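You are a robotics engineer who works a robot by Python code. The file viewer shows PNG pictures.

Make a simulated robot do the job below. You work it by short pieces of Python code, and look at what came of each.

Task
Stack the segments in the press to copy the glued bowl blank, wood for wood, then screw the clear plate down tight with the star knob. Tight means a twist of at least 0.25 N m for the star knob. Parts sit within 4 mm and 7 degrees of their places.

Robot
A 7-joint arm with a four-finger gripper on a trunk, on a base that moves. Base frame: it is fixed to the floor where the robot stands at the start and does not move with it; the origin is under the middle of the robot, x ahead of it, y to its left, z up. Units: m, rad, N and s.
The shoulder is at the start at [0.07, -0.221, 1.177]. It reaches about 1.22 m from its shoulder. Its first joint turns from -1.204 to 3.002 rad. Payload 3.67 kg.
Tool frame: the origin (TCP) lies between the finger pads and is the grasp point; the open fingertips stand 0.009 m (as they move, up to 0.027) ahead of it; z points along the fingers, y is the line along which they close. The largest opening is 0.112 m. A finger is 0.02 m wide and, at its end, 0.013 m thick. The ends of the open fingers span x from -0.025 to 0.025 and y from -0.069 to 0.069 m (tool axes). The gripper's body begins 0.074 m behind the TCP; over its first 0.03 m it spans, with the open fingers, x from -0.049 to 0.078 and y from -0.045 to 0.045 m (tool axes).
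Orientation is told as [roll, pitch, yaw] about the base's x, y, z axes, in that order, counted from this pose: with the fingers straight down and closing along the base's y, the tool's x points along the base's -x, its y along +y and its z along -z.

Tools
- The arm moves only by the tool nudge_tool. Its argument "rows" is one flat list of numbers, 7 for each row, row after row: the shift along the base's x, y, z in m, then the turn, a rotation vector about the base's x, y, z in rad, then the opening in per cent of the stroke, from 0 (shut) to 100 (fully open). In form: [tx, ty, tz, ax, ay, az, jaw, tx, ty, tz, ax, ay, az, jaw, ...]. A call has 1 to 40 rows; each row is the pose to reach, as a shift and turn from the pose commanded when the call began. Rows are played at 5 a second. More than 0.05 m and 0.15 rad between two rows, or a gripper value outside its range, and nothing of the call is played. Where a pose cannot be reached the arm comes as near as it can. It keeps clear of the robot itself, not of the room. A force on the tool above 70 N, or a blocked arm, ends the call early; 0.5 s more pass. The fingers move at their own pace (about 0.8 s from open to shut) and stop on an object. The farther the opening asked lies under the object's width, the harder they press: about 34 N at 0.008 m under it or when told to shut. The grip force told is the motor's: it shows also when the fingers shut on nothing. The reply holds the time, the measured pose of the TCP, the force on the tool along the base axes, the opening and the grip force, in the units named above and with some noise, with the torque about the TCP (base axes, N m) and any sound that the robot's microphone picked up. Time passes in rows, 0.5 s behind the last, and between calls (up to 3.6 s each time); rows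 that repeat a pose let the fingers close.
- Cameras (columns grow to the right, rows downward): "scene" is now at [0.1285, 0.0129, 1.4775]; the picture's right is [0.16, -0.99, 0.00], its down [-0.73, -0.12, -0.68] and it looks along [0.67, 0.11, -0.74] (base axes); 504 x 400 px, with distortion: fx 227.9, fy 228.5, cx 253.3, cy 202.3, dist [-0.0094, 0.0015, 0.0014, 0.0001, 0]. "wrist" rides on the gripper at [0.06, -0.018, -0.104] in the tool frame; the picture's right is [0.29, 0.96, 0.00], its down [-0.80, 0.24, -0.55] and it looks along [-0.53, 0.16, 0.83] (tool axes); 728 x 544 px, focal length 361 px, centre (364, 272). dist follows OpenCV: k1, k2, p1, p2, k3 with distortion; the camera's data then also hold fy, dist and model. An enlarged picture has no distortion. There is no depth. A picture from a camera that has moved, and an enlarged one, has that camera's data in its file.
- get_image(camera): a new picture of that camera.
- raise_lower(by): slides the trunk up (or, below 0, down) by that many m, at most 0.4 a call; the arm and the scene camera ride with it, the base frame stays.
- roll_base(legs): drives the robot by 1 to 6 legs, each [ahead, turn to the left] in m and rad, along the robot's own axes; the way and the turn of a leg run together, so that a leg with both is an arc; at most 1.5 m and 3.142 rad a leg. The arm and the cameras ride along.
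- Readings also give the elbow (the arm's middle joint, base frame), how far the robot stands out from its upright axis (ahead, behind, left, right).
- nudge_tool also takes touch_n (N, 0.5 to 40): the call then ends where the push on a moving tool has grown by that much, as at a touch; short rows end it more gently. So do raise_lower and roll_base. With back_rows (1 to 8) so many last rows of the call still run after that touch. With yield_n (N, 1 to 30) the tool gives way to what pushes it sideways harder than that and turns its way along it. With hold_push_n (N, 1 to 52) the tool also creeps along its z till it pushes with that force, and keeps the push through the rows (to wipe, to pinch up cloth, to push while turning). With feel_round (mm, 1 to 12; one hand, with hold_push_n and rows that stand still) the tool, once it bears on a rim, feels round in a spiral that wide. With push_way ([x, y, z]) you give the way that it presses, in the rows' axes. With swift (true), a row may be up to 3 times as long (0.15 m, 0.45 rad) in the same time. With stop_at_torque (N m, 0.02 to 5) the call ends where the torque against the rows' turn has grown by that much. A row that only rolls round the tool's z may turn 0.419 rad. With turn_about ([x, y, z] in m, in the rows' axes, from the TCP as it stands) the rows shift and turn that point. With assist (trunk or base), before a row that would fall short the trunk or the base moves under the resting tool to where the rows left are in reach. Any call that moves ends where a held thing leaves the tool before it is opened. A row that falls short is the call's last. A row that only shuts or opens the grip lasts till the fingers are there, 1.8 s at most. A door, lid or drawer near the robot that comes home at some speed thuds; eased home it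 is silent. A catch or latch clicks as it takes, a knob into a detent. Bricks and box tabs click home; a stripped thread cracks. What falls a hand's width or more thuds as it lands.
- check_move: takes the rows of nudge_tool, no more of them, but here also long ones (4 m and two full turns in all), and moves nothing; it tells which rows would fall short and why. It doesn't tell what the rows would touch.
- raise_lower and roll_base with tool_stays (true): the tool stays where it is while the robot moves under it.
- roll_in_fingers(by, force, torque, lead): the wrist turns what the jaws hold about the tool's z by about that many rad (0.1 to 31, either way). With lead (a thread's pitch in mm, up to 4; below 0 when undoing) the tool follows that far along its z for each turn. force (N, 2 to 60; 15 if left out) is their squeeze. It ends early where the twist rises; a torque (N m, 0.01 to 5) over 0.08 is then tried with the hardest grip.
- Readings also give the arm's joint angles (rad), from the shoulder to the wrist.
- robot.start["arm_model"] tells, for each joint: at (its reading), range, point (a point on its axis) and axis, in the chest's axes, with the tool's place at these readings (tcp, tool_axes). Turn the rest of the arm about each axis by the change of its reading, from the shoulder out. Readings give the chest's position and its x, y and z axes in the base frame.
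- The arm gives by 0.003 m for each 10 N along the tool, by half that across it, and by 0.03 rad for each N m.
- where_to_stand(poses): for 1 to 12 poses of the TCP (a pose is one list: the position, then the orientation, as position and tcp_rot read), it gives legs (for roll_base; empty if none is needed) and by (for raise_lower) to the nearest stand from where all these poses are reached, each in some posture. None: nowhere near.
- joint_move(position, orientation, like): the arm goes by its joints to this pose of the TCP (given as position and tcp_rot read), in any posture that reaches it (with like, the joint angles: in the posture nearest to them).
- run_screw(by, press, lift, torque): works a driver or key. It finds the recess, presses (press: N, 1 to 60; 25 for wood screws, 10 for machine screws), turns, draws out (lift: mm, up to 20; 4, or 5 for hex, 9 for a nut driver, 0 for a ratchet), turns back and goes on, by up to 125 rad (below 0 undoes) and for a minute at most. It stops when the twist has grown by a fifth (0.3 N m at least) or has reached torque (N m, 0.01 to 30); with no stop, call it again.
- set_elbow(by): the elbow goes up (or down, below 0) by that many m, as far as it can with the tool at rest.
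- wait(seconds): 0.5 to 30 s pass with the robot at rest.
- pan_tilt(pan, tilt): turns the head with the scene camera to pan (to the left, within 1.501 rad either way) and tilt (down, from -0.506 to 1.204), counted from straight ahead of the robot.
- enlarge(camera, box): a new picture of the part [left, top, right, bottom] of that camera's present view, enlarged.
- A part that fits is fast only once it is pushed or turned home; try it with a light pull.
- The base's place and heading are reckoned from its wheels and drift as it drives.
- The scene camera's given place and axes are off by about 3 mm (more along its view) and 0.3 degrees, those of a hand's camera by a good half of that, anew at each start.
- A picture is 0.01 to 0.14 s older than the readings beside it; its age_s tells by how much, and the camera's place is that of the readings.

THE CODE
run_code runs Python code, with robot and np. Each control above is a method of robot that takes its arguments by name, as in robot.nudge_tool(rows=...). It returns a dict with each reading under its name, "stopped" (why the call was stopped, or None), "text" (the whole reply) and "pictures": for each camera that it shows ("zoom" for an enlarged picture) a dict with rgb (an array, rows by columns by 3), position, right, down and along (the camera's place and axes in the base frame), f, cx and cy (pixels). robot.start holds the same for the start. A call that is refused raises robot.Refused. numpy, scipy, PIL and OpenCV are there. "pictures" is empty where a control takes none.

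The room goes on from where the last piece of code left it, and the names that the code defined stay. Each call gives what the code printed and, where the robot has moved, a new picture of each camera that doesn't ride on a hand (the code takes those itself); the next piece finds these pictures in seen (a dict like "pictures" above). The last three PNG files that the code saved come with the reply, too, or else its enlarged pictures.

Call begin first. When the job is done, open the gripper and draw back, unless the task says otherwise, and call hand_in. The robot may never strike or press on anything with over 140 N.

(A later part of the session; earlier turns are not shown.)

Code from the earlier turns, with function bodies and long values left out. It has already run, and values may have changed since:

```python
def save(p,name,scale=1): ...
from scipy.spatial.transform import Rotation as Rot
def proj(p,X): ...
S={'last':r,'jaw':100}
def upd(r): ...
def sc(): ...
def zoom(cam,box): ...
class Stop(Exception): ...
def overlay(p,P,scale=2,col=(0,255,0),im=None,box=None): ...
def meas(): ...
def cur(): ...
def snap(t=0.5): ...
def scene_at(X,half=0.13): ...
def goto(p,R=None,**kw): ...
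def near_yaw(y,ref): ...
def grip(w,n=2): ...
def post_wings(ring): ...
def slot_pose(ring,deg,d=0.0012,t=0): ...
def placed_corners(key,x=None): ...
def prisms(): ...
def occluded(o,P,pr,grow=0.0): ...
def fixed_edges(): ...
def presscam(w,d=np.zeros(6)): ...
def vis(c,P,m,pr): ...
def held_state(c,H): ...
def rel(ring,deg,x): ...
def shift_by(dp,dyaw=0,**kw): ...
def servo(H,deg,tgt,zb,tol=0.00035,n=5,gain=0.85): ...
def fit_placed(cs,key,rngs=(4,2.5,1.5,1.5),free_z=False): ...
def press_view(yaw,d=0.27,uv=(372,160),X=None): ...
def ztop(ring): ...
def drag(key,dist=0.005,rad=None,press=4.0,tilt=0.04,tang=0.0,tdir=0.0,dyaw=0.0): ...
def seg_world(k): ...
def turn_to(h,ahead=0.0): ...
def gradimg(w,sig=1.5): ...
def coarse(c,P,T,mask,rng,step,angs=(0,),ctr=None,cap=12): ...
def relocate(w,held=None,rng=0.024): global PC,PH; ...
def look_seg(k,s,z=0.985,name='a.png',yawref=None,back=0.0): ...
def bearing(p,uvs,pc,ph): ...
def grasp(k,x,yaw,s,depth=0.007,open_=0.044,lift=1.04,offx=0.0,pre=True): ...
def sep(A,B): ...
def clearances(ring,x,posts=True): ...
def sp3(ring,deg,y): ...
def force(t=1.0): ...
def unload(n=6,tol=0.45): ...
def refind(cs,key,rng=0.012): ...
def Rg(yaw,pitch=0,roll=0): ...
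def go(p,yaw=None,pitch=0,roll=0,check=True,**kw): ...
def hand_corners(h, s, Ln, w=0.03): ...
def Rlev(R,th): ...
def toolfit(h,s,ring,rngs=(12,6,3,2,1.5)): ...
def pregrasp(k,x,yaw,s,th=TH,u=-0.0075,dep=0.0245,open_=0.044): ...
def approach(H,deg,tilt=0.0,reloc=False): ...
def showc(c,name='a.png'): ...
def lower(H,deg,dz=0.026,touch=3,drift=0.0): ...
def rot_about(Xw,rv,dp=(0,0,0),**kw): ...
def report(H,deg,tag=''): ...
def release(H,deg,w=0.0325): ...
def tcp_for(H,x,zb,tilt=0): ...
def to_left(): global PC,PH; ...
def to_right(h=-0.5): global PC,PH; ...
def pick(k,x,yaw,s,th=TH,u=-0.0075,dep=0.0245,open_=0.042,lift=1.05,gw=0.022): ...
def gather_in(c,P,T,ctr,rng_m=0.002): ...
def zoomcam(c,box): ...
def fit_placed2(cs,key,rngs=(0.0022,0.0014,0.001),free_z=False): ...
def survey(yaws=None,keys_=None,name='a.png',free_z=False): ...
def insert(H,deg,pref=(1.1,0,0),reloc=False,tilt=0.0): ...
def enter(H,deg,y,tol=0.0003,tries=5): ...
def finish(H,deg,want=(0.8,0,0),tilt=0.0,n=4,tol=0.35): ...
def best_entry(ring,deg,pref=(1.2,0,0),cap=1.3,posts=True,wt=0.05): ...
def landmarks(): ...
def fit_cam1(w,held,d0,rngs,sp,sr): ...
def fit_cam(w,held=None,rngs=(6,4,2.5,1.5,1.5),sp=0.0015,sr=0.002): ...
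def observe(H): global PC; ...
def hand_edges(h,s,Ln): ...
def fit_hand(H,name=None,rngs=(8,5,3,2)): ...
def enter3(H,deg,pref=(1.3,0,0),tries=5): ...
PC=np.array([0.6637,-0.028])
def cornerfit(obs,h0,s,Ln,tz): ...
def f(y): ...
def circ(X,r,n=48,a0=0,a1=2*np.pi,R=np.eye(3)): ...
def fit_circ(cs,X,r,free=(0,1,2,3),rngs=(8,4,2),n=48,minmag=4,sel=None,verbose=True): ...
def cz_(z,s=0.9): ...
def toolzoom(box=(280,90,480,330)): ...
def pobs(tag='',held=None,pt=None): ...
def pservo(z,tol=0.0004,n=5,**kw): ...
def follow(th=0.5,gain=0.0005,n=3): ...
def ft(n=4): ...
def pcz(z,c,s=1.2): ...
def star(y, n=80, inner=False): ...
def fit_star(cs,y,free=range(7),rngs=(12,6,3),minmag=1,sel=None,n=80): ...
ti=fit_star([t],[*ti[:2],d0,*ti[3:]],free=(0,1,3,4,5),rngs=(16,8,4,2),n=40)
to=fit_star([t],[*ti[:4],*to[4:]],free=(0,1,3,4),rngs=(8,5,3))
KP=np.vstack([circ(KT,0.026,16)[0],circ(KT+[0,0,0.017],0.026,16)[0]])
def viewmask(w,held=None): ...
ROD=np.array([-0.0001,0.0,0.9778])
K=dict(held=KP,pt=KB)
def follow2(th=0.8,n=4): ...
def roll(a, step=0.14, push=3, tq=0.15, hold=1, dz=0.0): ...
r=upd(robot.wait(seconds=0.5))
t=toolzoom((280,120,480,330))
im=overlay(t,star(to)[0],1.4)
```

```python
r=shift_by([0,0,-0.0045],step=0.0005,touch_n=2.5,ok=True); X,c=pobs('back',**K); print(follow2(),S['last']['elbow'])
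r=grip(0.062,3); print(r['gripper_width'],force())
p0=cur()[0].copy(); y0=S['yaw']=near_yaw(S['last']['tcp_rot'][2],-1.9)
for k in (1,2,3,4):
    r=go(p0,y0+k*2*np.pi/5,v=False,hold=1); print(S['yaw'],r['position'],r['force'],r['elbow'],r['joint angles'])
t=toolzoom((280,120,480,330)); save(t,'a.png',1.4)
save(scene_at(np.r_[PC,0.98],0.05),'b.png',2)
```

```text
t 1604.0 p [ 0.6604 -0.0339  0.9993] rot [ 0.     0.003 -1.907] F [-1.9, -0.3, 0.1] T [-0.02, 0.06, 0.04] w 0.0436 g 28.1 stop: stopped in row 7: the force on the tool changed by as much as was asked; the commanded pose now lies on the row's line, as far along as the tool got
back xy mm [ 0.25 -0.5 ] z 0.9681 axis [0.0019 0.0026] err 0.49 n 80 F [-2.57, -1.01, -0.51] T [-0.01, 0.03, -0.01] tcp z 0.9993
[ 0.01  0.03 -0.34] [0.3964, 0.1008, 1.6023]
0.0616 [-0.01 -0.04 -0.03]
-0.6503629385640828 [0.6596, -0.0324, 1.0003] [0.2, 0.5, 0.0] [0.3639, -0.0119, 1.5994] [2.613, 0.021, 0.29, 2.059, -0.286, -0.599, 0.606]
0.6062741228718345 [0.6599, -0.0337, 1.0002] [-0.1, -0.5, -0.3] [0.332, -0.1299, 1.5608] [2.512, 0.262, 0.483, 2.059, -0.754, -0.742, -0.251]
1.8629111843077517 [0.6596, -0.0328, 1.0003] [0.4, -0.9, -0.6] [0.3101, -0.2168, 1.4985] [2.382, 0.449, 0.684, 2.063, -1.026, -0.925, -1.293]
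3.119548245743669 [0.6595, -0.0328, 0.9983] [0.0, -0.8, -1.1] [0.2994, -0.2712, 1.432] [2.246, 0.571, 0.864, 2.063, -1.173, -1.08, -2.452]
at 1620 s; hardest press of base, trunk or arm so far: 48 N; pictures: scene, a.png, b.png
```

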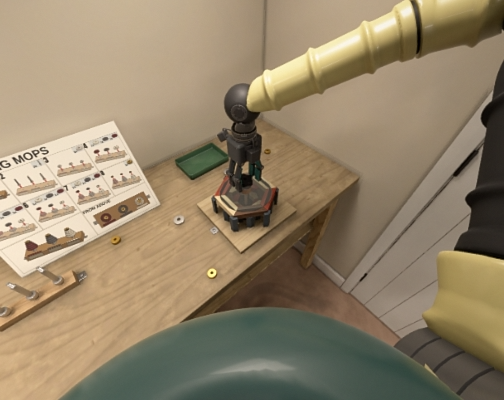

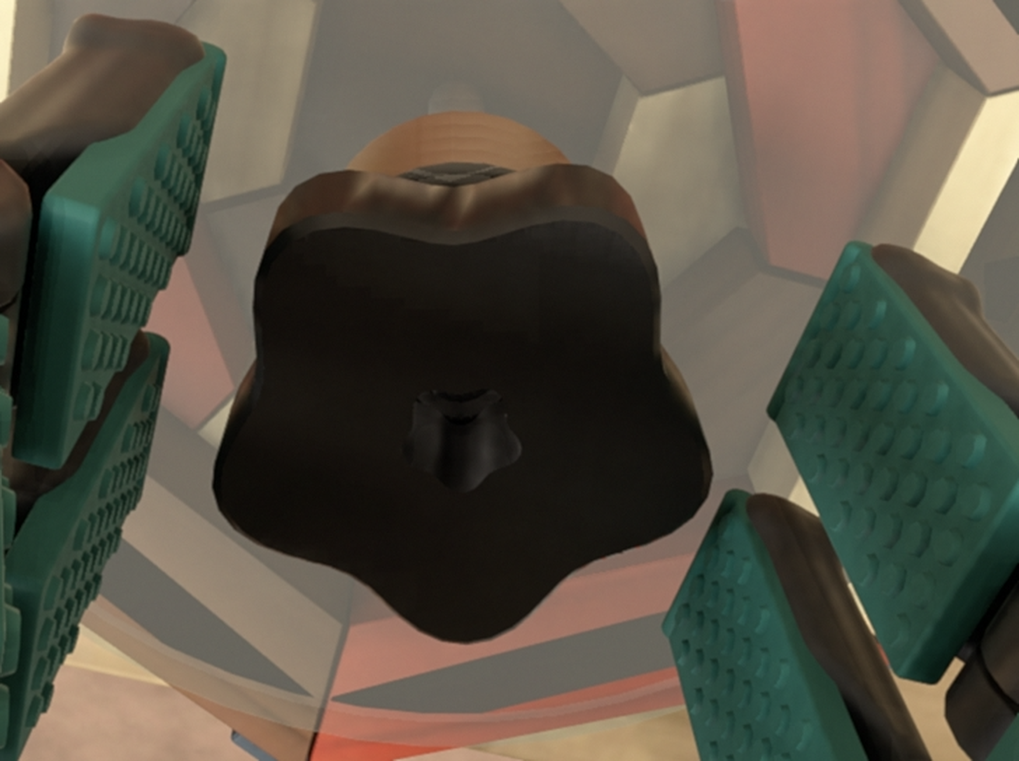

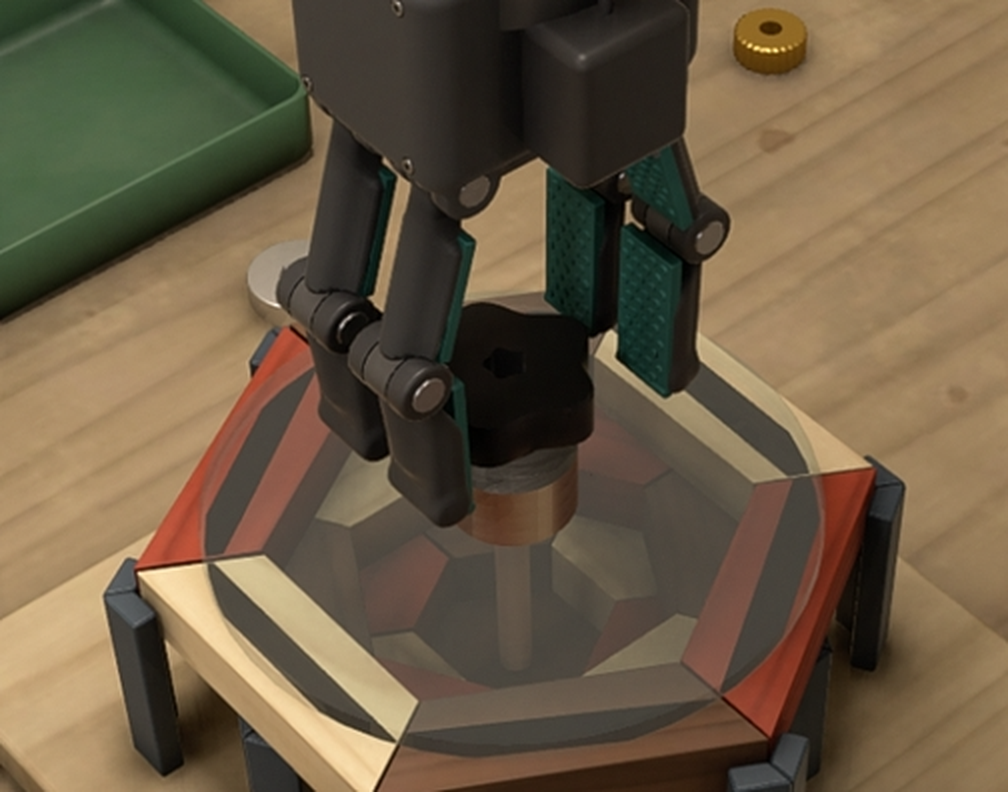

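```python
YS=S['yaw']; PK=cur()[0].copy()
def knobpic():
    s=sc(); uv=proj(s,np.r_[PC,0.985])[0]; 
    if 'KBOX' not in S: S['KBOX']=[int(uv[0]-21),int(uv[1]-17),int(uv[0]+21),int(uv[1]+17)]
    z=zoom('scene',S['KBOX']); return (np.clip(np.asarray(z['rgb']).astype(float)/255,0,1)**0.55*255)
def knob_tool():
    t=toolzoom((280,120,480,330)); w=snap(); c=fit_cam(w,KP); return t,c
def centre(zt=None,n=3):
    for i in range(n):
        X,c=pobs('  centre',**K); e=np.r_[(ROD-X)[:2],0 if zt is None else zt-X[2]]
        if np.linalg.norm(e[:2])<0.0005 and abs(e[2])<0.001: break
        if c['err']>0.7 or np.linalg.norm(e[:2])>0.004: raise Stop('poor fit')
        shift_by(e*0.8,step=0.001,touch_n=5)
    return X
KPICS=[knobpic()]
centre(0.968)
r=grip(0.034); print(r['gripper_width'],r['grip_force']); print(follow2())
r=roll(1e-3,push=5,tq=None,hold=6); X,c=pobs('pushed',**K)
r=roll(4*np.pi/5,push=5); X,c=pobs('turned',**K); print(follow2())
r=shift_by([0,0,0.0035],step=0.0004,touch_n=8.0,ok=True); X,c=pobs('pull',**K); print(force())
```

```text
centre xy mm [ 0.25 -1.3 ] z 0.9678 axis [ 0.0019 -0.0036] err 0.39 n 47 F [0.34, 0.37, 0.23] T [-0.02, 0.01, 0.02] tcp z 0.9986
  centre xy mm [-0.49 -0.84] z 0.9675 axis [ 0.0029 -0.0053] err 0.27 n 45 F [0.19, -0.13, -0.29] T [-0.03, -0.05, -0.02] tcp z 0.9992
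  centre xy mm [-0.05  0.31] z 0.9690 axis [ 0.0041 -0.0036] err 0.33 n 45 F [-0.16, 0.17, 0.1] T [0.01, 0.02, 0.01] tcp z 0.9997
0.0437 32.1
[-1.35 -0.86  3.44]
roll 0.00 -> yaw 3.115 [0.6597, -0.0309, 1.0009] [0.0, 0.004] F [-1.7, -1.5, 6.2] T [0.04, 0.02, 0.03] w 0.0437 q7 -2.45 elbow [0.3028, -0.271, 1.4358] | None []
pushed xy mm [0.61 0.05] z 0.9688 axis [ 0.001 -0.003] err 0.42 n 82 F [-1.9, -1.69, 5.96] T [0.03, 0.02, 0.03] tcp z 1.0009
roll 2.51 -> yaw 0.607 [0.6602, -0.0326, 1.0006] [0.003, 0.003] F [-2.1, -3.1, 2.5] T [-0.04, 0.02, 0.03] w 0.0437 q7 -0.33 elbow [0.3395, -0.1003, 1.5739] | None []
turned xy mm [-0.7 -0.3] z 0.9683 axis [-0.0025 -0.0017] err 0.39 n 81 F [-2.34, -2.39, 3.3] T [-0.01, 0.05, -0.03] tcp z 1.0006
[-0.34  0.12  2.97]
pull xy mm [-0.71 -0.36] z 0.9683 axis [-0.0028  0.0011] err 0.37 n 83 F [-0.2, 2.18, -3.42] T [0.01, -0.03, 0.05] tcp z 1.0007
[-0.69  1.95 -3.67]
at 1642 s; hardest press of base, trunk or arm so far: 48 N; pictures: scene, 2419_zoom.png
```

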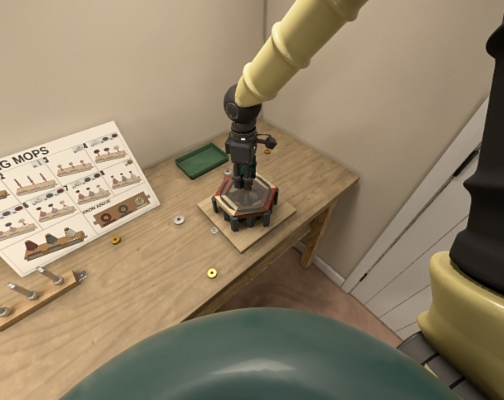

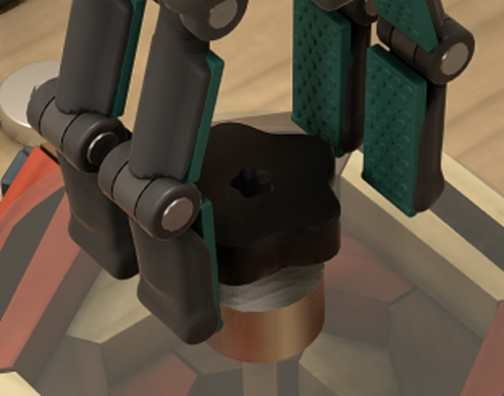

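```python
def relax(n=4):
    for i in range(n):
        F=force(0.8)
        if np.linalg.norm(F[:2])<1.0 and abs(F[2])<1.5: break
        pc,Rc=cur(); goto(pc+F/[5000,5000,3000],Rc,v=False)
    return F
def rewind(lobes=2,yaw=None):
    relax(); grip(0.062,3); S['cmd']=None
    ym=S['yaw']=near_yaw(S['last']['tcp_rot'][2],S['yaw']); p0=meas()[0]; 
    r=go([0.6599,-0.0320,p0[2]],ym+lobes*2*np.pi/5 if yaw is None else yaw,v=False,hold=1)
    if r['elbow'][1]<-0.34: raise Stop('elbow near wall')
def stroke(a=4*np.pi/5,push=4,tq=0.12):
    r=grip(0.034); F=follow2(1.5,3); X0,c=pobs('gripped %.4f'%r['gripper_width'],**K)
    r=roll(a,push=push,tq=tq); X,c=pobs('turned',**K)
    if r['elbow'][1]>0.0 or 'leant' in r['text']: raise Stop('elbow')
    return r
for i in range(4):
    rewind(); KPICS.append(knobpic()); r=stroke()
    if r['stopped']: break
save({'rgb':np.hstack([k[100:380,150:400] for k in KPICS])},'a.png')
```

```text
gripped 0.0434 xy mm [-0.5   0.14] z 0.9694 axis [-0.0027  0.0008] err 0.35 n 80 F [0.36, 1.73, 0.67] T [0.04, -0.05, 0.0] tcp z 1.0012
roll 2.51 -> yaw 0.602 [0.66, -0.0323, 1.0011] [-0.007, -0.004] F [5.7, 1.4, 3.5] T [0.06, 0.02, 0.01] w 0.0434 q7 -0.375 elbow [0.3448, -0.0799, 1.581] | None []
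turned xy mm [0.21 0.28] z 0.9687 axis [ 0.0087 -0.0006] err 0.32 n 83 F [4.55, 1.06, 3.45] T [-0.01, 0.08, 0.02] tcp z 1.0011
gripped 0.0437 xy mm [-1.66 -0.05] z 0.9690 axis [0.0035 0.0013] err 0.33 n 85 F [0.15, 0.75, 0.67] T [0.03, -0.05, -0.02] tcp z 1.0004
roll 2.51 -> yaw 0.603 [0.6613, -0.0303, 1.0] [-0.001, -0.006] F [9.3, 6.2, 5.9] T [-0.21, -0.31, 0.04] w 0.0437 q7 -0.426 elbow [0.3471, -0.0692, 1.5872] | None []
turned xy mm [1.07 0.89] z 0.9684 axis [0.0074 0.0004] err 0.38 n 81 F [10.04, 3.9, 4.2] T [-0.01, -0.31, 0.02] tcp z 1.0
gripped 0.0434 xy mm [0.1  0.03] z 0.9689 axis [-0.0005 -0.0039] err 0.42 n 83 F [-2.06, -0.74, 1.13] T [-0.02, 0.05, 0.03] tcp z 1.0011
roll 2.51 -> yaw 0.603 [0.6597, -0.0316, 1.0005] [0.001, 0.0] F [0.9, -1.4, 2.9] T [0.15, -0.15, 0.03] w 0.0434 q7 -0.473 elbow [0.3515, -0.0569, 1.5911] | None []
turned xy mm [-0.34 -0.07] z 0.9683 axis [0.0007 0.0003] err 0.33 n 81 F [2.58, -1.15, 2.73] T [0.12, -0.09, 0.08] tcp z 1.0005
gripped 0.0437 xy mm [0.8  0.05] z 0.9679 axis [-0.0015  0.0021] err 0.40 n 84 F [0.19, 0.93, 1.18] T [0.07, -0.04, 0.0] tcp z 0.9994
roll 2.51 -> yaw 0.601 [0.6597, -0.0317, 0.9998] [-0.003, -0.001] F [-1.5, -2.2, 6.9] T [-0.05, 0.05, 0.03] w 0.0437 q7 -0.508 elbow [0.3519, -0.0432, 1.5943] | None []
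turned xy mm [-0.88 -0.5 ] z 0.9674 axis [ 0.002  -0.0033] err 0.39 n 80 F [-2.37, -1.0, 5.91] T [0.04, 0.07, 0.0] tcp z 0.9998
at 1717 s; hardest press of base, trunk or arm so far: 48 N; pictures: scene, a.png
```

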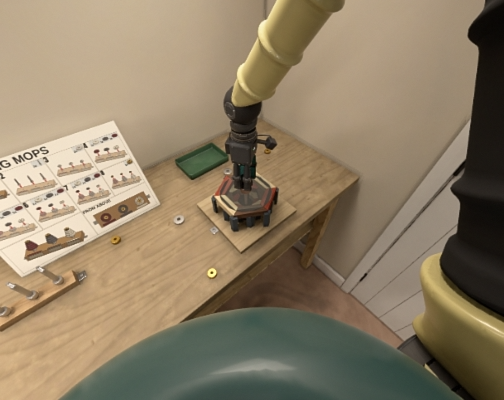

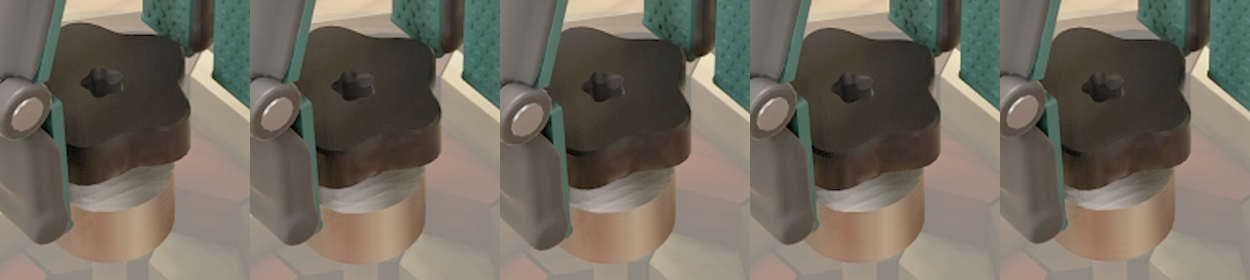

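```python
def prep_stroke(z=None):
    rewind(); e=S['last']['elbow']
    if e[1]>-0.245:
        r=upd(robot.set_elbow(by=-0.04)); S['cmd']=None; print('elbow',e,'->',r['elbow'],r['stopped'],r['position'])
        if r['elbow'][1]>e[1] or r['stopped'] or 'leant' in r['text']: raise Stop('elbow went the wrong way')
        goto([0.6599,-0.0320,meas()[0][2]],Rg(S['yaw']),v=False,hold=1)
    if z is not None: centre(z,n=2)
    KPICS.append(knobpic())
zk=0.9655
for i in range(5):
    prep_stroke(zk); r=stroke(); zk-=0.0005
    if r['stopped']: break
print(r['text'])
save({'rgb':np.hstack([k[100:380,150:400] for k in KPICS[-5:]])},'a.png')
```

```text
elbow [0.307, -0.2373, 1.4756] -> [0.3032, -0.2637, 1.4421] None [0.661, -0.0319, 0.9987]
  centre xy mm [-0.59 -0.31] z 0.9674 axis [ 0.0021 -0.0034] err 0.26 n 45 F [-0.09, -0.01, -0.15] T [0.02, 0.02, -0.01] tcp z 0.9989
  centre xy mm [0.34 0.29] z 0.9660 axis [ 0.0038 -0.0036] err 0.47 n 45 F [0.11, -0.1, 0.14] T [-0.02, -0.02, 0.0] tcp z 0.9973
gripped 0.0436 xy mm [-0.58  0.14] z 0.9661 axis [ 0.003  -0.0032] err 0.45 n 81 F [-0.03, 1.35, 0.69] T [0.03, -0.01, -0.02] tcp z 0.9974
roll 2.51 -> yaw 0.599 [0.6606, -0.0309, 0.9964] [-0.002, -0.008] F [4.7, 2.7, 4.0] T [-0.06, 0.01, 0.05] w 0.0436 q7 -0.353 elbow [0.3417, -0.0915, 1.5774] | None []
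turned xy mm [0.3  0.34] z 0.9656 axis [0.0091 0.0028] err 0.41 n 79 F [4.75, 1.45, 3.11] T [-0.05, 0.03, 0.05] tcp z 0.9964
  centre xy mm [-1.35  0.69] z 0.9661 axis [ 0.0038 -0.0001] err 0.28 n 43 F [0.02, 0.01, -0.28] T [-0.01, 0.01, 0.0] tcp z 0.9984
  centre xy mm [-0.15 -0.07] z 0.9647 axis [ 0.0027 -0.0014] err 0.34 n 46 F [0.48, 0.08, 0.34] T [0.02, 0.03, -0.02] tcp z 0.9955
gripped 0.0434 xy mm [-0.16  0.03] z 0.9648 axis [ 0.0022 -0.0018] err 0.43 n 81 F [-0.81, -0.39, 0.41] T [0.01, 0.0, -0.05] tcp z 0.9957
roll 2.51 -> yaw 0.604 [0.66, -0.0325, 0.9957] [0.0, -0.001] F [1.2, 2.2, 4.5] T [0.25, -0.19, 0.09] w 0.0434 q7 -0.4 elbow [0.3495, -0.0788, 1.5802] | None []
turned xy mm [-0.06  0.15] z 0.9642 axis [0.001  0.0002] err 0.36 n 80 F [1.34, 3.37, 3.52] T [0.24, -0.12, -0.03] tcp z 0.9957
  centre xy mm [-0.98  0.81] z 0.9639 axis [-0.0027  0.0023] err 0.30 n 46 F [-0.21, -0.27, -0.19] T [-0.02, 0.01, 0.02] tcp z 0.9947
  centre xy mm [-0.16 -0.13] z 0.9635 axis [-0.0022  0.0012] err 0.39 n 47 F [0.18, -0.23, -0.08] T [0.0, -0.02, 0.01] tcp z 0.9953
gripped 0.0435 xy mm [-0.96  0.21] z 0.9647 axis [-0.0018  0.0026] err 0.41 n 80 F [-0.37, 1.14, 0.08] T [0.08, -0.02, -0.02] tcp z 0.9965
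roll 2.51 -> yaw 0.604 [0.6604, -0.0306, 0.9958] [-0.004, -0.004] F [3.1, 2.1, 3.1] T [0.15, -0.3, 0.03] w 0.0435 q7 -0.45 elbow [0.3523, -0.059, 1.5872] | None []
turned xy mm [0.64 0.47] z 0.9641 axis [ 0.0064 -0.0029] err 0.37 n 80 F [3.04, 1.86, 2.46] T [0.08, -0.29, 0.01] tcp z 0.9958
elbow [0.305, -0.242, 1.4669] -> [0.3034, -0.2702, 1.4306] None [0.6592, -0.0335, 0.9962]
  centre xy mm [0.28 0.37] z 0.9638 axis [ 0.0052 -0.0007] err 0.39 n 47 F [0.24, 0.61, -0.29] T [0.01, 0.01, 0.0] tcp z 0.9952
gripped 0.0436 xy mm [0.68 0.02] z 0.9638 axis [-0.0011 -0.0072] err 0.43 n 81 F [0.59, 1.42, 0.4] T [0.05, 0.04, -0.03] tcp z 0.9944
roll 2.51 -> yaw 0.605 [0.6598, -0.0317, 0.9954] [0.005, -0.002] F [-2.4, -2.1, 4.5] T [0.05, 0.0, 0.0] w 0.0436 q7 -0.323 elbow [0.3394, -0.1075, 1.5717] | None []
turned xy mm [-0.78 -0.37] z 0.9632 axis [-0.0019  0.0046] err 0.37 n 81 F [-1.93, -1.84, 3.97] T [-0.06, -0.01, 0.08] tcp z 0.9954
  centre xy mm [-0.17  0.69] z 0.9643 axis [0.0044 0.0007] err 0.32 n 46 F [0.22, -0.1, 0.11] T [0.02, 0.04, -0.01] tcp z 0.9959
  centre xy mm [-0.26  0.16] z 0.9641 axis [0.0044 0.001 ] err 0.45 n 48 F [-0.01, -0.07, 0.19] T [0.02, -0.01, 0.01] tcp z 0.9957
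gripped 0.0437 xy mm [-1.09  0.03] z 0.9641 axis [ 0.0053 -0.001 ] err 0.37 n 84 F [0.3, 1.48, 0.56] T [-0.02, -0.01, 0.0] tcp z 0.9956
roll 2.51 -> yaw 0.717 [0.662, -0.0306, 0.9955] [-0.004, -0.004] F [0.1, 1.9, 0.3] T [-0.08, 0.07, -0.06] w 0.0437 q7 -0.461 elbow [0.3444, -0.0919, 1.5736] | stopped in row 18: the torque grew by the amount asked; the commanded pose is now the measured one []
turned xy mm [0.63 0.63] z 0.9635 axis [ 0.0059 -0.0011] err 0.26 n 76 F [0.93, 2.91, 0.42] T [0.12, -0.08, -0.09] tcp z 0.9955
t: 1823.8
position: [0.662, -0.0306, 0.9955]
tcp_rot: [-0.004, -0.004, 0.717]
force: [0.1, 1.9, 0.3]
ft_torque: [-0.08, 0.07, -0.06]
gripper_width: 0.0437
grip_force: 30.6
joint angles: [2.545, 0.182, 0.415, 2.065, -0.632, -0.663, -0.461]
elbow: [0.3444, -0.0919, 1.5736]
joints allow a turn about the tool's z of: [2.269, -2.967]
trunk travel left (down, up): [-0.617, 0.223]
robot x, y, heading: [0.1576, 0.3628, -0.526]
stands out: [0.7, 0.28, 0.3, 0.38]
chest position: [0.1599, 0.363, 1.1691]
chest axes: [[0.865, -0.5018, -0.0001], [0.5018, 0.865, -0.0001], [0.0001, 0.0, 1.0]]
head pan, tilt: [-0.199, 0.852]
hardest press of base, trunk or arm so far: 48 N
stops so far: 3
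stopped in row 18: the torque grew by the amount asked; the commanded pose is now the measured one
at 1824 s; hardest press of base, trunk or arm so far: 48 N; pictures: scene, a.png
```

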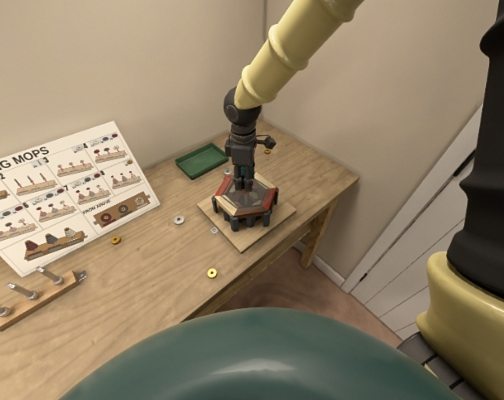

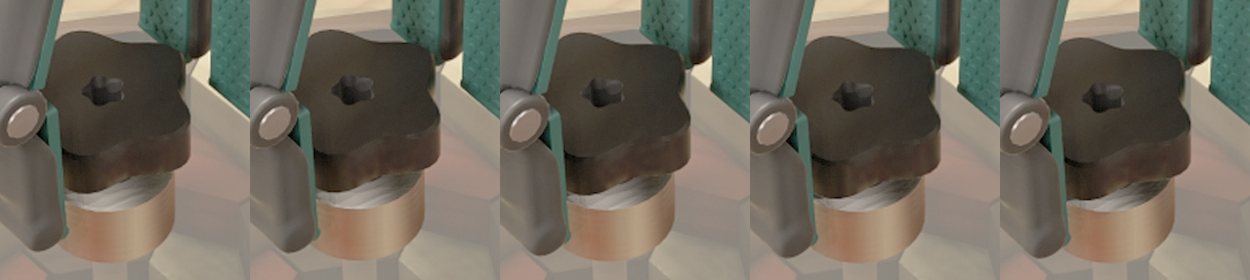

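```python
relax(); F,T=ft(4); print('start',F.round(2),T.round(3),S['last']['tcp_rot'])
S['cmd']=meas() if S['cmd'] is None else S['cmd']
LOG=[]
def tighten(target,n=12,da=0.02):
    for i in range(n):
        pc,Rc=cur(); r=goto(pc,Rot.from_rotvec([0,0,-da]).as_matrix()@Rc,astep=0.01,hold=1,v=False,ok=True,stop_at_torque=0.3)
        F,T=ft(3); y=S['last']['tcp_rot'][2]; S['yaw']=y; LOG.append((y,T[2])); print('yaw %.3f'%y,'Tz %.3f'%T[2],'F',F.round(1),'Txy',T[:2].round(2),'w',S['last']['gripper_width'],r['stopped'])
        if T[2]>target or r['stopped']: break
        if np.linalg.norm(F[:2])>3: pc,Rc=cur(); goto(pc+np.r_[F[:2]/6000,0],Rc,v=False)
    return T[2]
tighten(0.2,n=10)
```

```text
start [-0.47  1.75 -0.11] [-0.02  -0.03  -0.015] [-0.004, -0.003, 0.721]
yaw 0.709 Tz 0.083 F [-2.7 -1.2  0.1] Txy [0.   0.02] w 0.0437 None
yaw 0.683 Tz 0.107 F [ 2.7 -1.7  0.7] Txy [-0.03  0.02] w 0.0437 None
yaw 0.668 Tz 0.083 F [-0.6  1.7 -2.3] Txy [-0.05  0.03] w 0.0437 None
yaw 0.650 Tz 0.077 F [-3.2  3.9 -0.3] Txy [-0.03 -0.04] w 0.0437 None
yaw 0.627 Tz 0.090 F [-0.9 -2.9  0.3] Txy [-0.02  0.01] w 0.0437 None
yaw 0.606 Tz 0.083 F [ 2.9 -0.9 -0.2] Txy [-0.01 -0.02] w 0.0437 None
yaw 0.583 Tz 0.050 F [-3.  -1.  -2.1] Txy [ 0.02 -0.01] w 0.0437 None
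yaw 0.564 Tz 0.103 F [ 2.9 -0.8  0. ] Txy [-0.01  0.  ] w 0.0437 None
yaw 0.549 Tz 0.093 F [-0.7  2.  -2.2] Txy [-0.07  0.01] w 0.0437 None
yaw 0.524 Tz 0.087 F [-0.6  1.7 -0. ] Txy [-0.06  0.01] w 0.0437 None
at 1857 s; hardest press of base, trunk or arm so far: 48 N; pictures: scene
```

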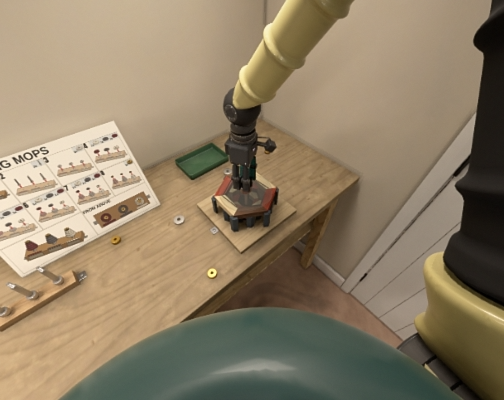

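```python
prep_stroke(); r=grip(0.034); print(r['gripper_width'],r['grip_force'],S['yaw']); relax()
def tighten(target,n=12,da=0.02,tq=0.3):
    for i in range(n):
        pc,Rc=cur(); r=goto(pc,Rot.from_rotvec([0,0,-da]).as_matrix()@Rc,astep=0.025,hold=1,v=False,ok=True,stop_at_torque=tq)
        F,T=ft(3); y=S['last']['tcp_rot'][2]; S['yaw']=near_yaw(y,S['yaw']); LOG.append((y,T[2])); print('yaw %.3f'%y,'Tz %.3f'%T[2],'F',F.round(1),'Txy',T[:2].round(2),'w',S['last']['gripper_width'],'z',S['last']['position'][2],r['stopped'])
        if T[2]>target or r['stopped'] or S['last']['elbow'][1]>-0.03: break
        if np.linalg.norm(F[:2])>4 or abs(F[2])>3: pc,Rc=cur(); goto(pc+F/[7000,7000,4000],Rc,v=False)
    return T[2]
tighten(0.2,n=14,da=0.1)
save({'rgb':np.hstack([k[100:380,150:400] for k in KPICS[-3:]])},'a.png',1.5)
```

```text
0.0434 30.4 3.0352741228718347
yaw 2.938 Tz 0.087 F [ 2.7 -1.   1.1] Txy [-0.06  0.04] w 0.0434 z 0.9957 None
yaw 2.834 Tz 0.097 F [ 1.  -2.7  1.6] Txy [-0.02  0.  ] w 0.0434 z 0.9957 None
yaw 2.737 Tz 0.100 F [-0.  -4.   0.4] Txy [ 0.   -0.02] w 0.0434 z 0.9957 None
yaw 2.644 Tz 0.113 F [-0.1 -3.8  1.6] Txy [-0.02  0.07] w 0.0434 z 0.9957 None
yaw 2.544 Tz 0.123 F [ 0.5 -3.4  0.1] Txy [ 0.02 -0.01] w 0.0434 z 0.9956 None
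yaw 2.438 Tz 0.140 F [ 0.5 -3.5 -0.2] Txy [-0.   -0.01] w 0.0434 z 0.9956 None
yaw 2.341 Tz 0.150 F [-1.6 -6.1  0.1] Txy [ 0.01 -0.03] w 0.0434 z 0.9956 None
yaw 2.244 Tz 0.117 F [-2.8 -0.7  0. ] Txy [-0.02  0.01] w 0.0434 z 0.9956 None
yaw 2.142 Tz 0.153 F [-3.3 -1.8 -0.2] Txy [0.01 0.01] w 0.0434 z 0.9956 None
yaw 2.044 Tz 0.163 F [-2.3 -1.4 -0. ] Txy [-0.03 -0.01] w 0.0434 z 0.9956 None
yaw 1.936 Tz 0.167 F [-3.3 -1.8 -0.3] Txy [ 0.01 -0.03] w 0.0442 z 0.9963 None
yaw 1.843 Tz 0.213 F [-3.  -0.7  0. ] Txy [ 0.   -0.02] w 0.0442 z 0.9962 None
at 1914 s; hardest press of base, trunk or arm so far: 48 N; pictures: scene, a.png
```

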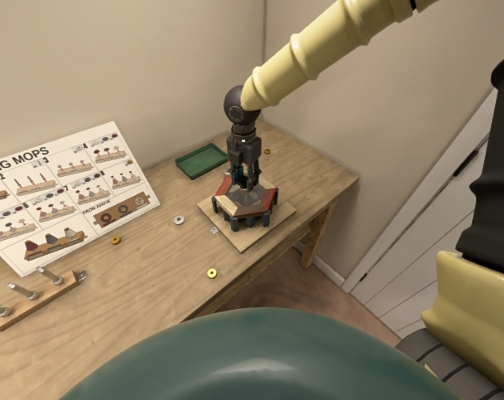

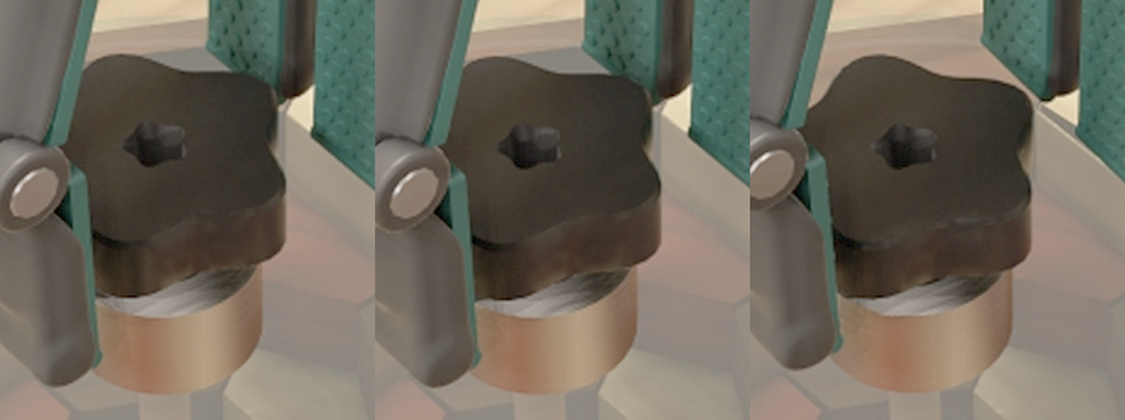

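```python
def phase():
    t=toolzoom((280,120,480,330)); y=fit_star([t],to,free=(0,1,2,3),rngs=(14,8,5,3)); return t,y
t,y1=phase()
tighten(0.33,n=12,da=0.07)
t,y2=phase(); save({'rgb':overlay(t,star(y2)[0],1.4)},'a.png')
```

```text
star [   0.63    0.14    8.78 1561.05   22.53    2.78    0.1 ] err 0.54 [69]
yaw 1.769 Tz 0.180 F [-3.3 -2.1  0.2] Txy [-0.05 -0.01] w 0.0442 z 0.9962 None
yaw 1.701 Tz 0.193 F [-2.6 -1.4  0.2] Txy [-0.02 -0.01] w 0.0442 z 0.9962 None
yaw 1.634 Tz 0.180 F [-3.2 -1.3  0.2] Txy [-0.05 -0.01] w 0.0442 z 0.9962 None
t 1925.0 p [ 0.6604 -0.0332  0.9962] rot [0.    0.005 1.588] F [-2.9, -2.5, 0.3] T [0.01, 0.08, -0.07] w 0.0442 g 30.1 stop: stopped in row 3: the torque grew by the amount asked; the commanded pose is now the measured one
yaw 1.590 Tz -0.067 F [-3.9 -1.9 -0.1] Txy [0.   0.04] w 0.0442 z 0.9962 stopped in row 3: the torque grew by the amount asked; the commanded pose is now the measured one
star [   0.76    0.08    8.54 1563.06   22.53    2.78    0.1 ] err 0.57 [71]
at 1927 s; hardest press of base, trunk or arm so far: 48 N; pictures: scene, a.png
```

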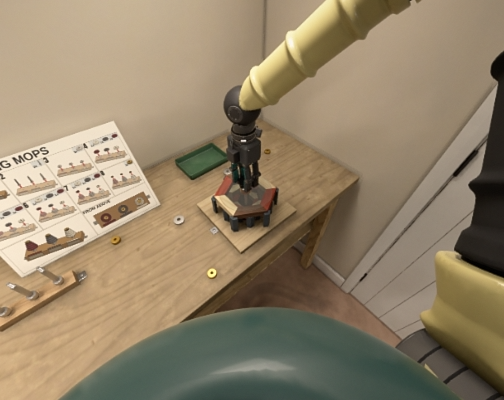

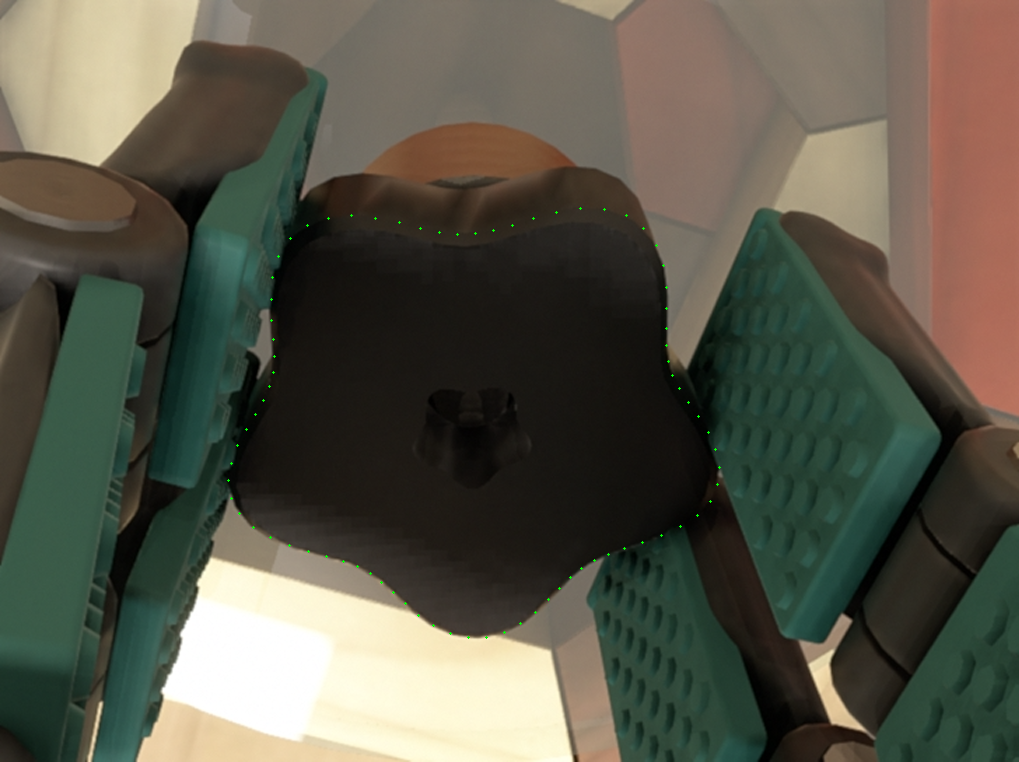

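```python
relax(); S['cmd']=meas() if S['cmd'] is None else S['cmd']
tighten(0.36,n=12,da=0.008,tq=0.6)
```

```text
yaw 1.586 Tz 0.150 F [ 0.1  1.5 -0.3] Txy [-0.01 -0.01] w 0.0442 z 0.9962 None
yaw 1.583 Tz 0.163 F [-0.3  1.8  0.2] Txy [-0.01  0.04] w 0.0442 z 0.9962 None
yaw 1.575 Tz 0.217 F [ 1.5  0.2 -0.3] Txy [-0.03 -0.01] w 0.0442 z 0.9962 None
yaw 1.562 Tz 0.173 F [0.2 1.4 0.7] Txy [-0.02 -0.01] w 0.0442 z 0.9962 None
yaw 1.556 Tz 0.180 F [ 3.  -0.7 -0.1] Txy [-0.04 -0.02] w 0.0442 z 0.9962 None
yaw 1.549 Tz 0.170 F [-0.   1.4 -0.1] Txy [-0.01 -0.05] w 0.0442 z 0.9962 None
yaw 1.545 Tz 0.207 F [-0.3  1.4  0. ] Txy [-0.02 -0.02] w 0.0442 z 0.9962 None
yaw 1.530 Tz 0.223 F [-0.4  1.9  0.2] Txy [-0.01 -0.05] w 0.0442 z 0.9962 None
yaw 1.524 Tz 0.163 F [-0.1 -3.2  0.7] Txy [0.02 0.08] w 0.0442 z 0.9962 None
yaw 1.518 Tz 0.190 F [-2.6 -1.2  0. ] Txy [-0.02 -0.03] w 0.0442 z 0.9962 None
yaw 1.510 Tz 0.203 F [-1.8 -0.1 -0.3] Txy [-0.02  0.03] w 0.0442 z 0.9962 None
yaw 1.504 Tz 0.163 F [-2.2 -0.6 -0.1] Txy [-0.01  0.02] w 0.0442 z 0.9962 None
at 1956 s; hardest press of base, trunk or arm so far: 48 N; pictures: scene
```

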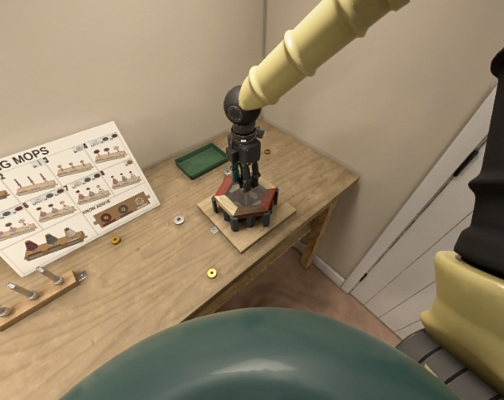

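```python
tighten(0.36,n=12,da=0.1,tq=0.55)
print(S['last']['text'])
save(scene_at(np.r_[PC,0.95],0.11),'b.png',2)
```

```text
yaw 1.401 Tz 0.193 F [-0.2  1.7  0.1] Txy [0.02 0.  ] w 0.0442 z 0.9962 None
yaw 1.306 Tz 0.243 F [-0.8  0.8  0.7] Txy [-0.   -0.05] w 0.0442 z 0.996 None
yaw 1.204 Tz 0.270 F [-0.8  2.3  0. ] Txy [-0.2  -0.26] w 0.0442 z 0.996 None
yaw 1.105 Tz 0.263 F [-4.3 -0.6 -0.1] Txy [-0.22 -0.23] w 0.0442 z 0.996 None
yaw 1.009 Tz 0.300 F [-0.9  2.4  0. ] Txy [-0.2  -0.25] w 0.0442 z 0.996 None
yaw 0.906 Tz 0.297 F [-0.8  1.7 -0. ] Txy [-0.27 -0.2 ] w 0.0442 z 0.996 None
t 1981.0 p [ 0.6594 -0.0318  0.996 ] rot [-0.005  0.006  0.847] F [0.8, 0.6, -0.1] T [-0.05, -0.06, 0.03] w 0.0442 g 30.8 stop: stopped in row 5: the torque grew by the amount asked; the commanded pose is now the measured one
yaw 0.847 Tz 0.070 F [-0.2  1.4  0.6] Txy [-0.06 -0.01] w 0.0442 z 0.996 stopped in row 5: the torque grew by the amount asked; the commanded pose is now the measured one
t: 1982.6
position: [0.6594, -0.0318, 0.996]
tcp_rot: [-0.005, 0.006, 0.847]
force: [-0.1, 1.4, 1.9]
mean force: [-0.68, 1.2, 0.57]
ft_torque: [-0.16, 0.04, 0.12]
gripper_width: 0.0442
grip_force: 31.2
joint angles: [2.538, 0.197, 0.429, 2.065, -0.665, -0.681, -0.56]
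elbow: [0.342, -0.0987, 1.5734]
trunk travel left (down, up): [-0.618, 0.222]
robot x, y, heading: [0.1577, 0.3628, -0.526]
stands out: [0.699, 0.28, 0.3, 0.389]
chest position: [0.1593, 0.3622, 1.1698]
chest axes: [[0.8651, -0.5016, -0.0001], [0.5016, 0.8651, 0.0002], [0.0, -0.0002, 1.0]]
head pan, tilt: [-0.199, 0.852]
hardest press of base, trunk or arm so far: 48 N
stops so far: 3
at 1983 s; hardest press of base, trunk or arm so far: 48 N; pictures: scene, b.png
```

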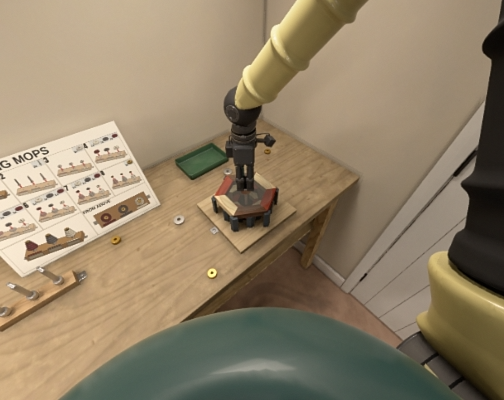

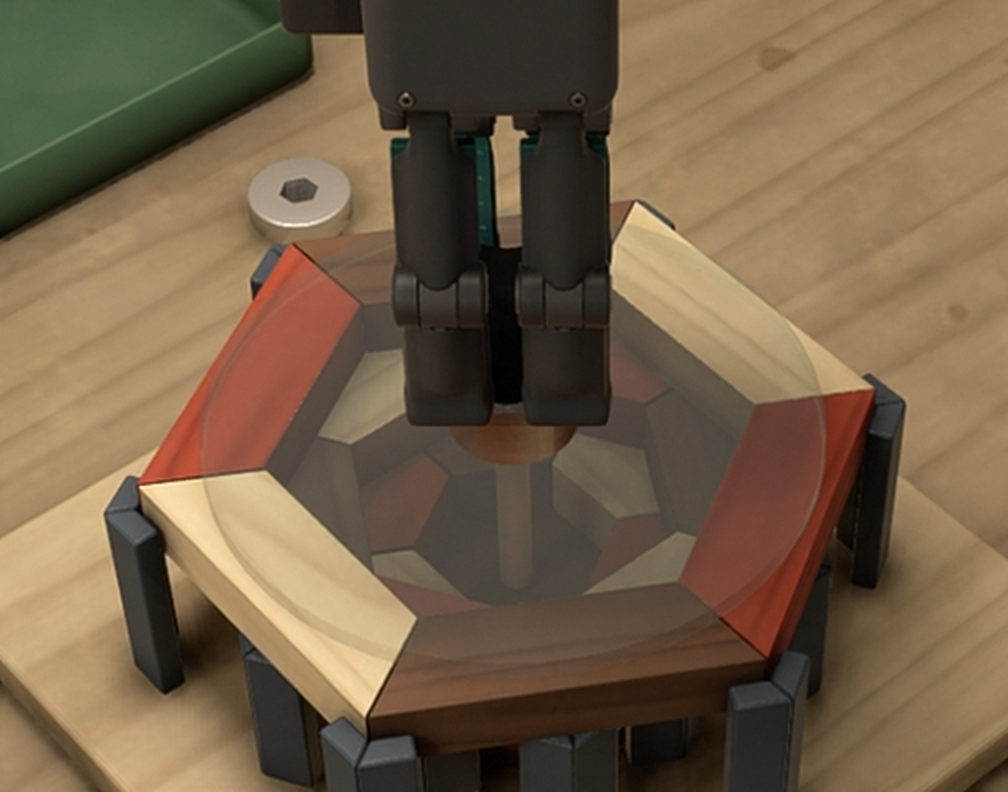

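```python
relax(); S['cmd']=meas() if S['cmd'] is None else S['cmd']
for i in range(10):
    pc,Rc=cur(); r=goto(pc,Rot.from_rotvec([0,0,-0.06]).as_matrix()@Rc,astep=0.008,hold=1,v=False,ok=True,stop_at_torque=0.7)
    extra=[l for l in r['text'].split('\n') if any(k in l for k in('sound','crack','click','thud','hear'))]
    F,T=ft(5); y=S['last']['tcp_rot'][2]; S['yaw']=y; print('yaw %.3f'%y,'Tz %.3f (at end of move %.2f)'%(T[2],r['ft_torque'][2]),'F',F.round(1),'Txy',T[:2].round(2),'w',S['last']['gripper_width'],'elbow y',S['last']['elbow'][1],r['stopped'],extra)
    if T[2]>0.36 or r['stopped'] or extra or S['last']['elbow'][1]>-0.03: break
    if np.linalg.norm(F[:2])>4 or abs(F[2])>3: pc,Rc=cur(); goto(pc+F/[7000,7000,4000],Rc,v=False)
t,y2=phase()
```

```text
t 1987.1 p [ 0.6594 -0.0318  0.996 ] rot [-0.004  0.005  0.846] F [1.2, 1.7, -0.6] T [0.12, -0.05, 0.09] w 0.0442 g 30.1 stop: stopped in row 4: the torque grew by the amount asked; the commanded pose is now the measured one
yaw 0.848 Tz 0.054 (at end of move 0.09) F [-0.   1.3  0.5] Txy [-0. -0.] w 0.0442 elbow y -0.0987 stopped in row 4: the torque grew by the amount asked; the commanded pose is now the measured one []
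star [   0.69    0.03    8.66 1555.34   22.53    2.78    0.1 ] err 0.67 [72]
at 1990 s; hardest press of base, trunk or arm so far: 48 N; pictures: scene, 2949_zoom.png
```

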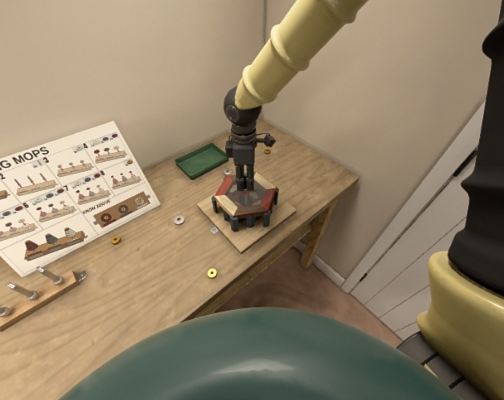

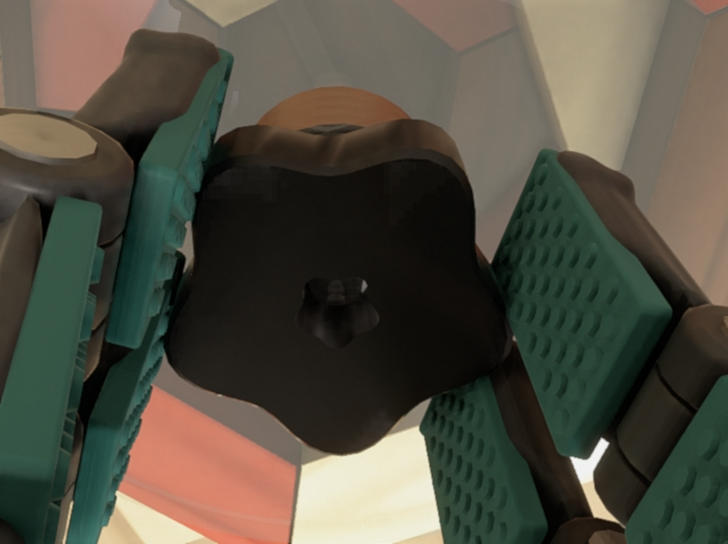

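```python
relax(); S['cmd']=meas() if S['cmd'] is None else S['cmd']
for i in range(10):
    pc,Rc=cur(); r=goto(pc,Rot.from_rotvec([0,0,-0.0035]).as_matrix()@Rc,hold=1,v=False,ok=True)
    extra=[l for l in r['text'].split('\n') if any(k in l for k in('sound','crack','click','thud','hear'))]
    F,T=ft(4); y=S['last']['tcp_rot'][2]; print('yaw %.3f'%y,'Tz %.3f'%T[2],'F',F.round(1),'Txy',T[:2].round(2),'w',S['last']['gripper_width'],r['stopped'],extra)
    if T[2]>0.40 or r['stopped'] or extra: break
F,T=ft(8); print('held',T.round(3),S['last']['tcp_rot'])
```

```text
yaw 0.848 Tz 0.092 F [-0.7  1.7 -0.2] Txy [ 0.   -0.08] w 0.0442 None []
yaw 0.848 Tz 0.275 F [-0.7  1.5 -0. ] Txy [-0.05 -0.02] w 0.0442 None []
yaw 0.848 Tz 0.270 F [-0.5  1.6 -0.1] Txy [-0.02  0.  ] w 0.0442 None []
yaw 0.847 Tz 0.573 F [-0.4  1.6  0.1] Txy [-0.15  0.04] w 0.0442 None []
held [ 0.011 -0.012  0.469] [-0.005, 0.006, 0.845]
at 2009 s; hardest press of base, trunk or arm so far: 48 N; pictures: scene
```

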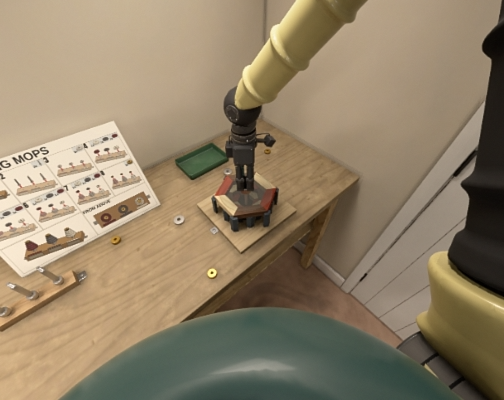

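```python
for i in range(3):
    pc,Rc=cur(); goto(pc,Rot.from_rotvec([0,0,0.003]).as_matrix()@Rc,hold=1,v=False); F,T=ft(2); print(T.round(2),S['last']['tcp_rot'])
    if T[2]<0.3: break
t0,y_a=phase()
r=grip(0.064,4); print(r['gripper_width'],r['grip_force'],force())
t1,y_b=phase()
shift_by([0,0,0.035],step=0.004,touch_n=4); goto(np.r_[cur()[0][:2],1.07],step=0.02,v=False)
FV=[]
for i,yw in enumerate([0.9,2.4]):
    c=press_view(yw,X=np.r_[PC,0.935],d=0.31); z=zoom('wrist',[220,10,525,290]); FV.append((c,z)); save(z,'ab'[i]+'.png',1.5); print(S['last']['elbow'])
save(scene_at(np.r_[PC,0.93],0.12),'c.png',2)
```

```text
[-0.01  0.06  0.28] [-0.005, 0.006, 0.845]
star [   0.49    0.11    8.91 1554.33   22.53    2.78    0.1 ] err 0.58 [70]
0.064 0.1 [-0.15  0.02  0.02]
star [   0.51    0.2     8.39 1542.23   22.53    2.78    0.1 ] err 0.54 [68]
view err 0.14 n 90 [ 1.3 -1.3 -1.3  0.1  0.2  2.1]
[0.2489, -0.1167, 1.6009]
view err 0.14 n 110 [ 0.  -0.9  0.  -0.3 -0.6  3.3]
[0.268, -0.2125, 1.5216]
at 2023 s; hardest press of base, trunk or arm so far: 48 N; pictures: scene, a.png, b.png, c.png
```

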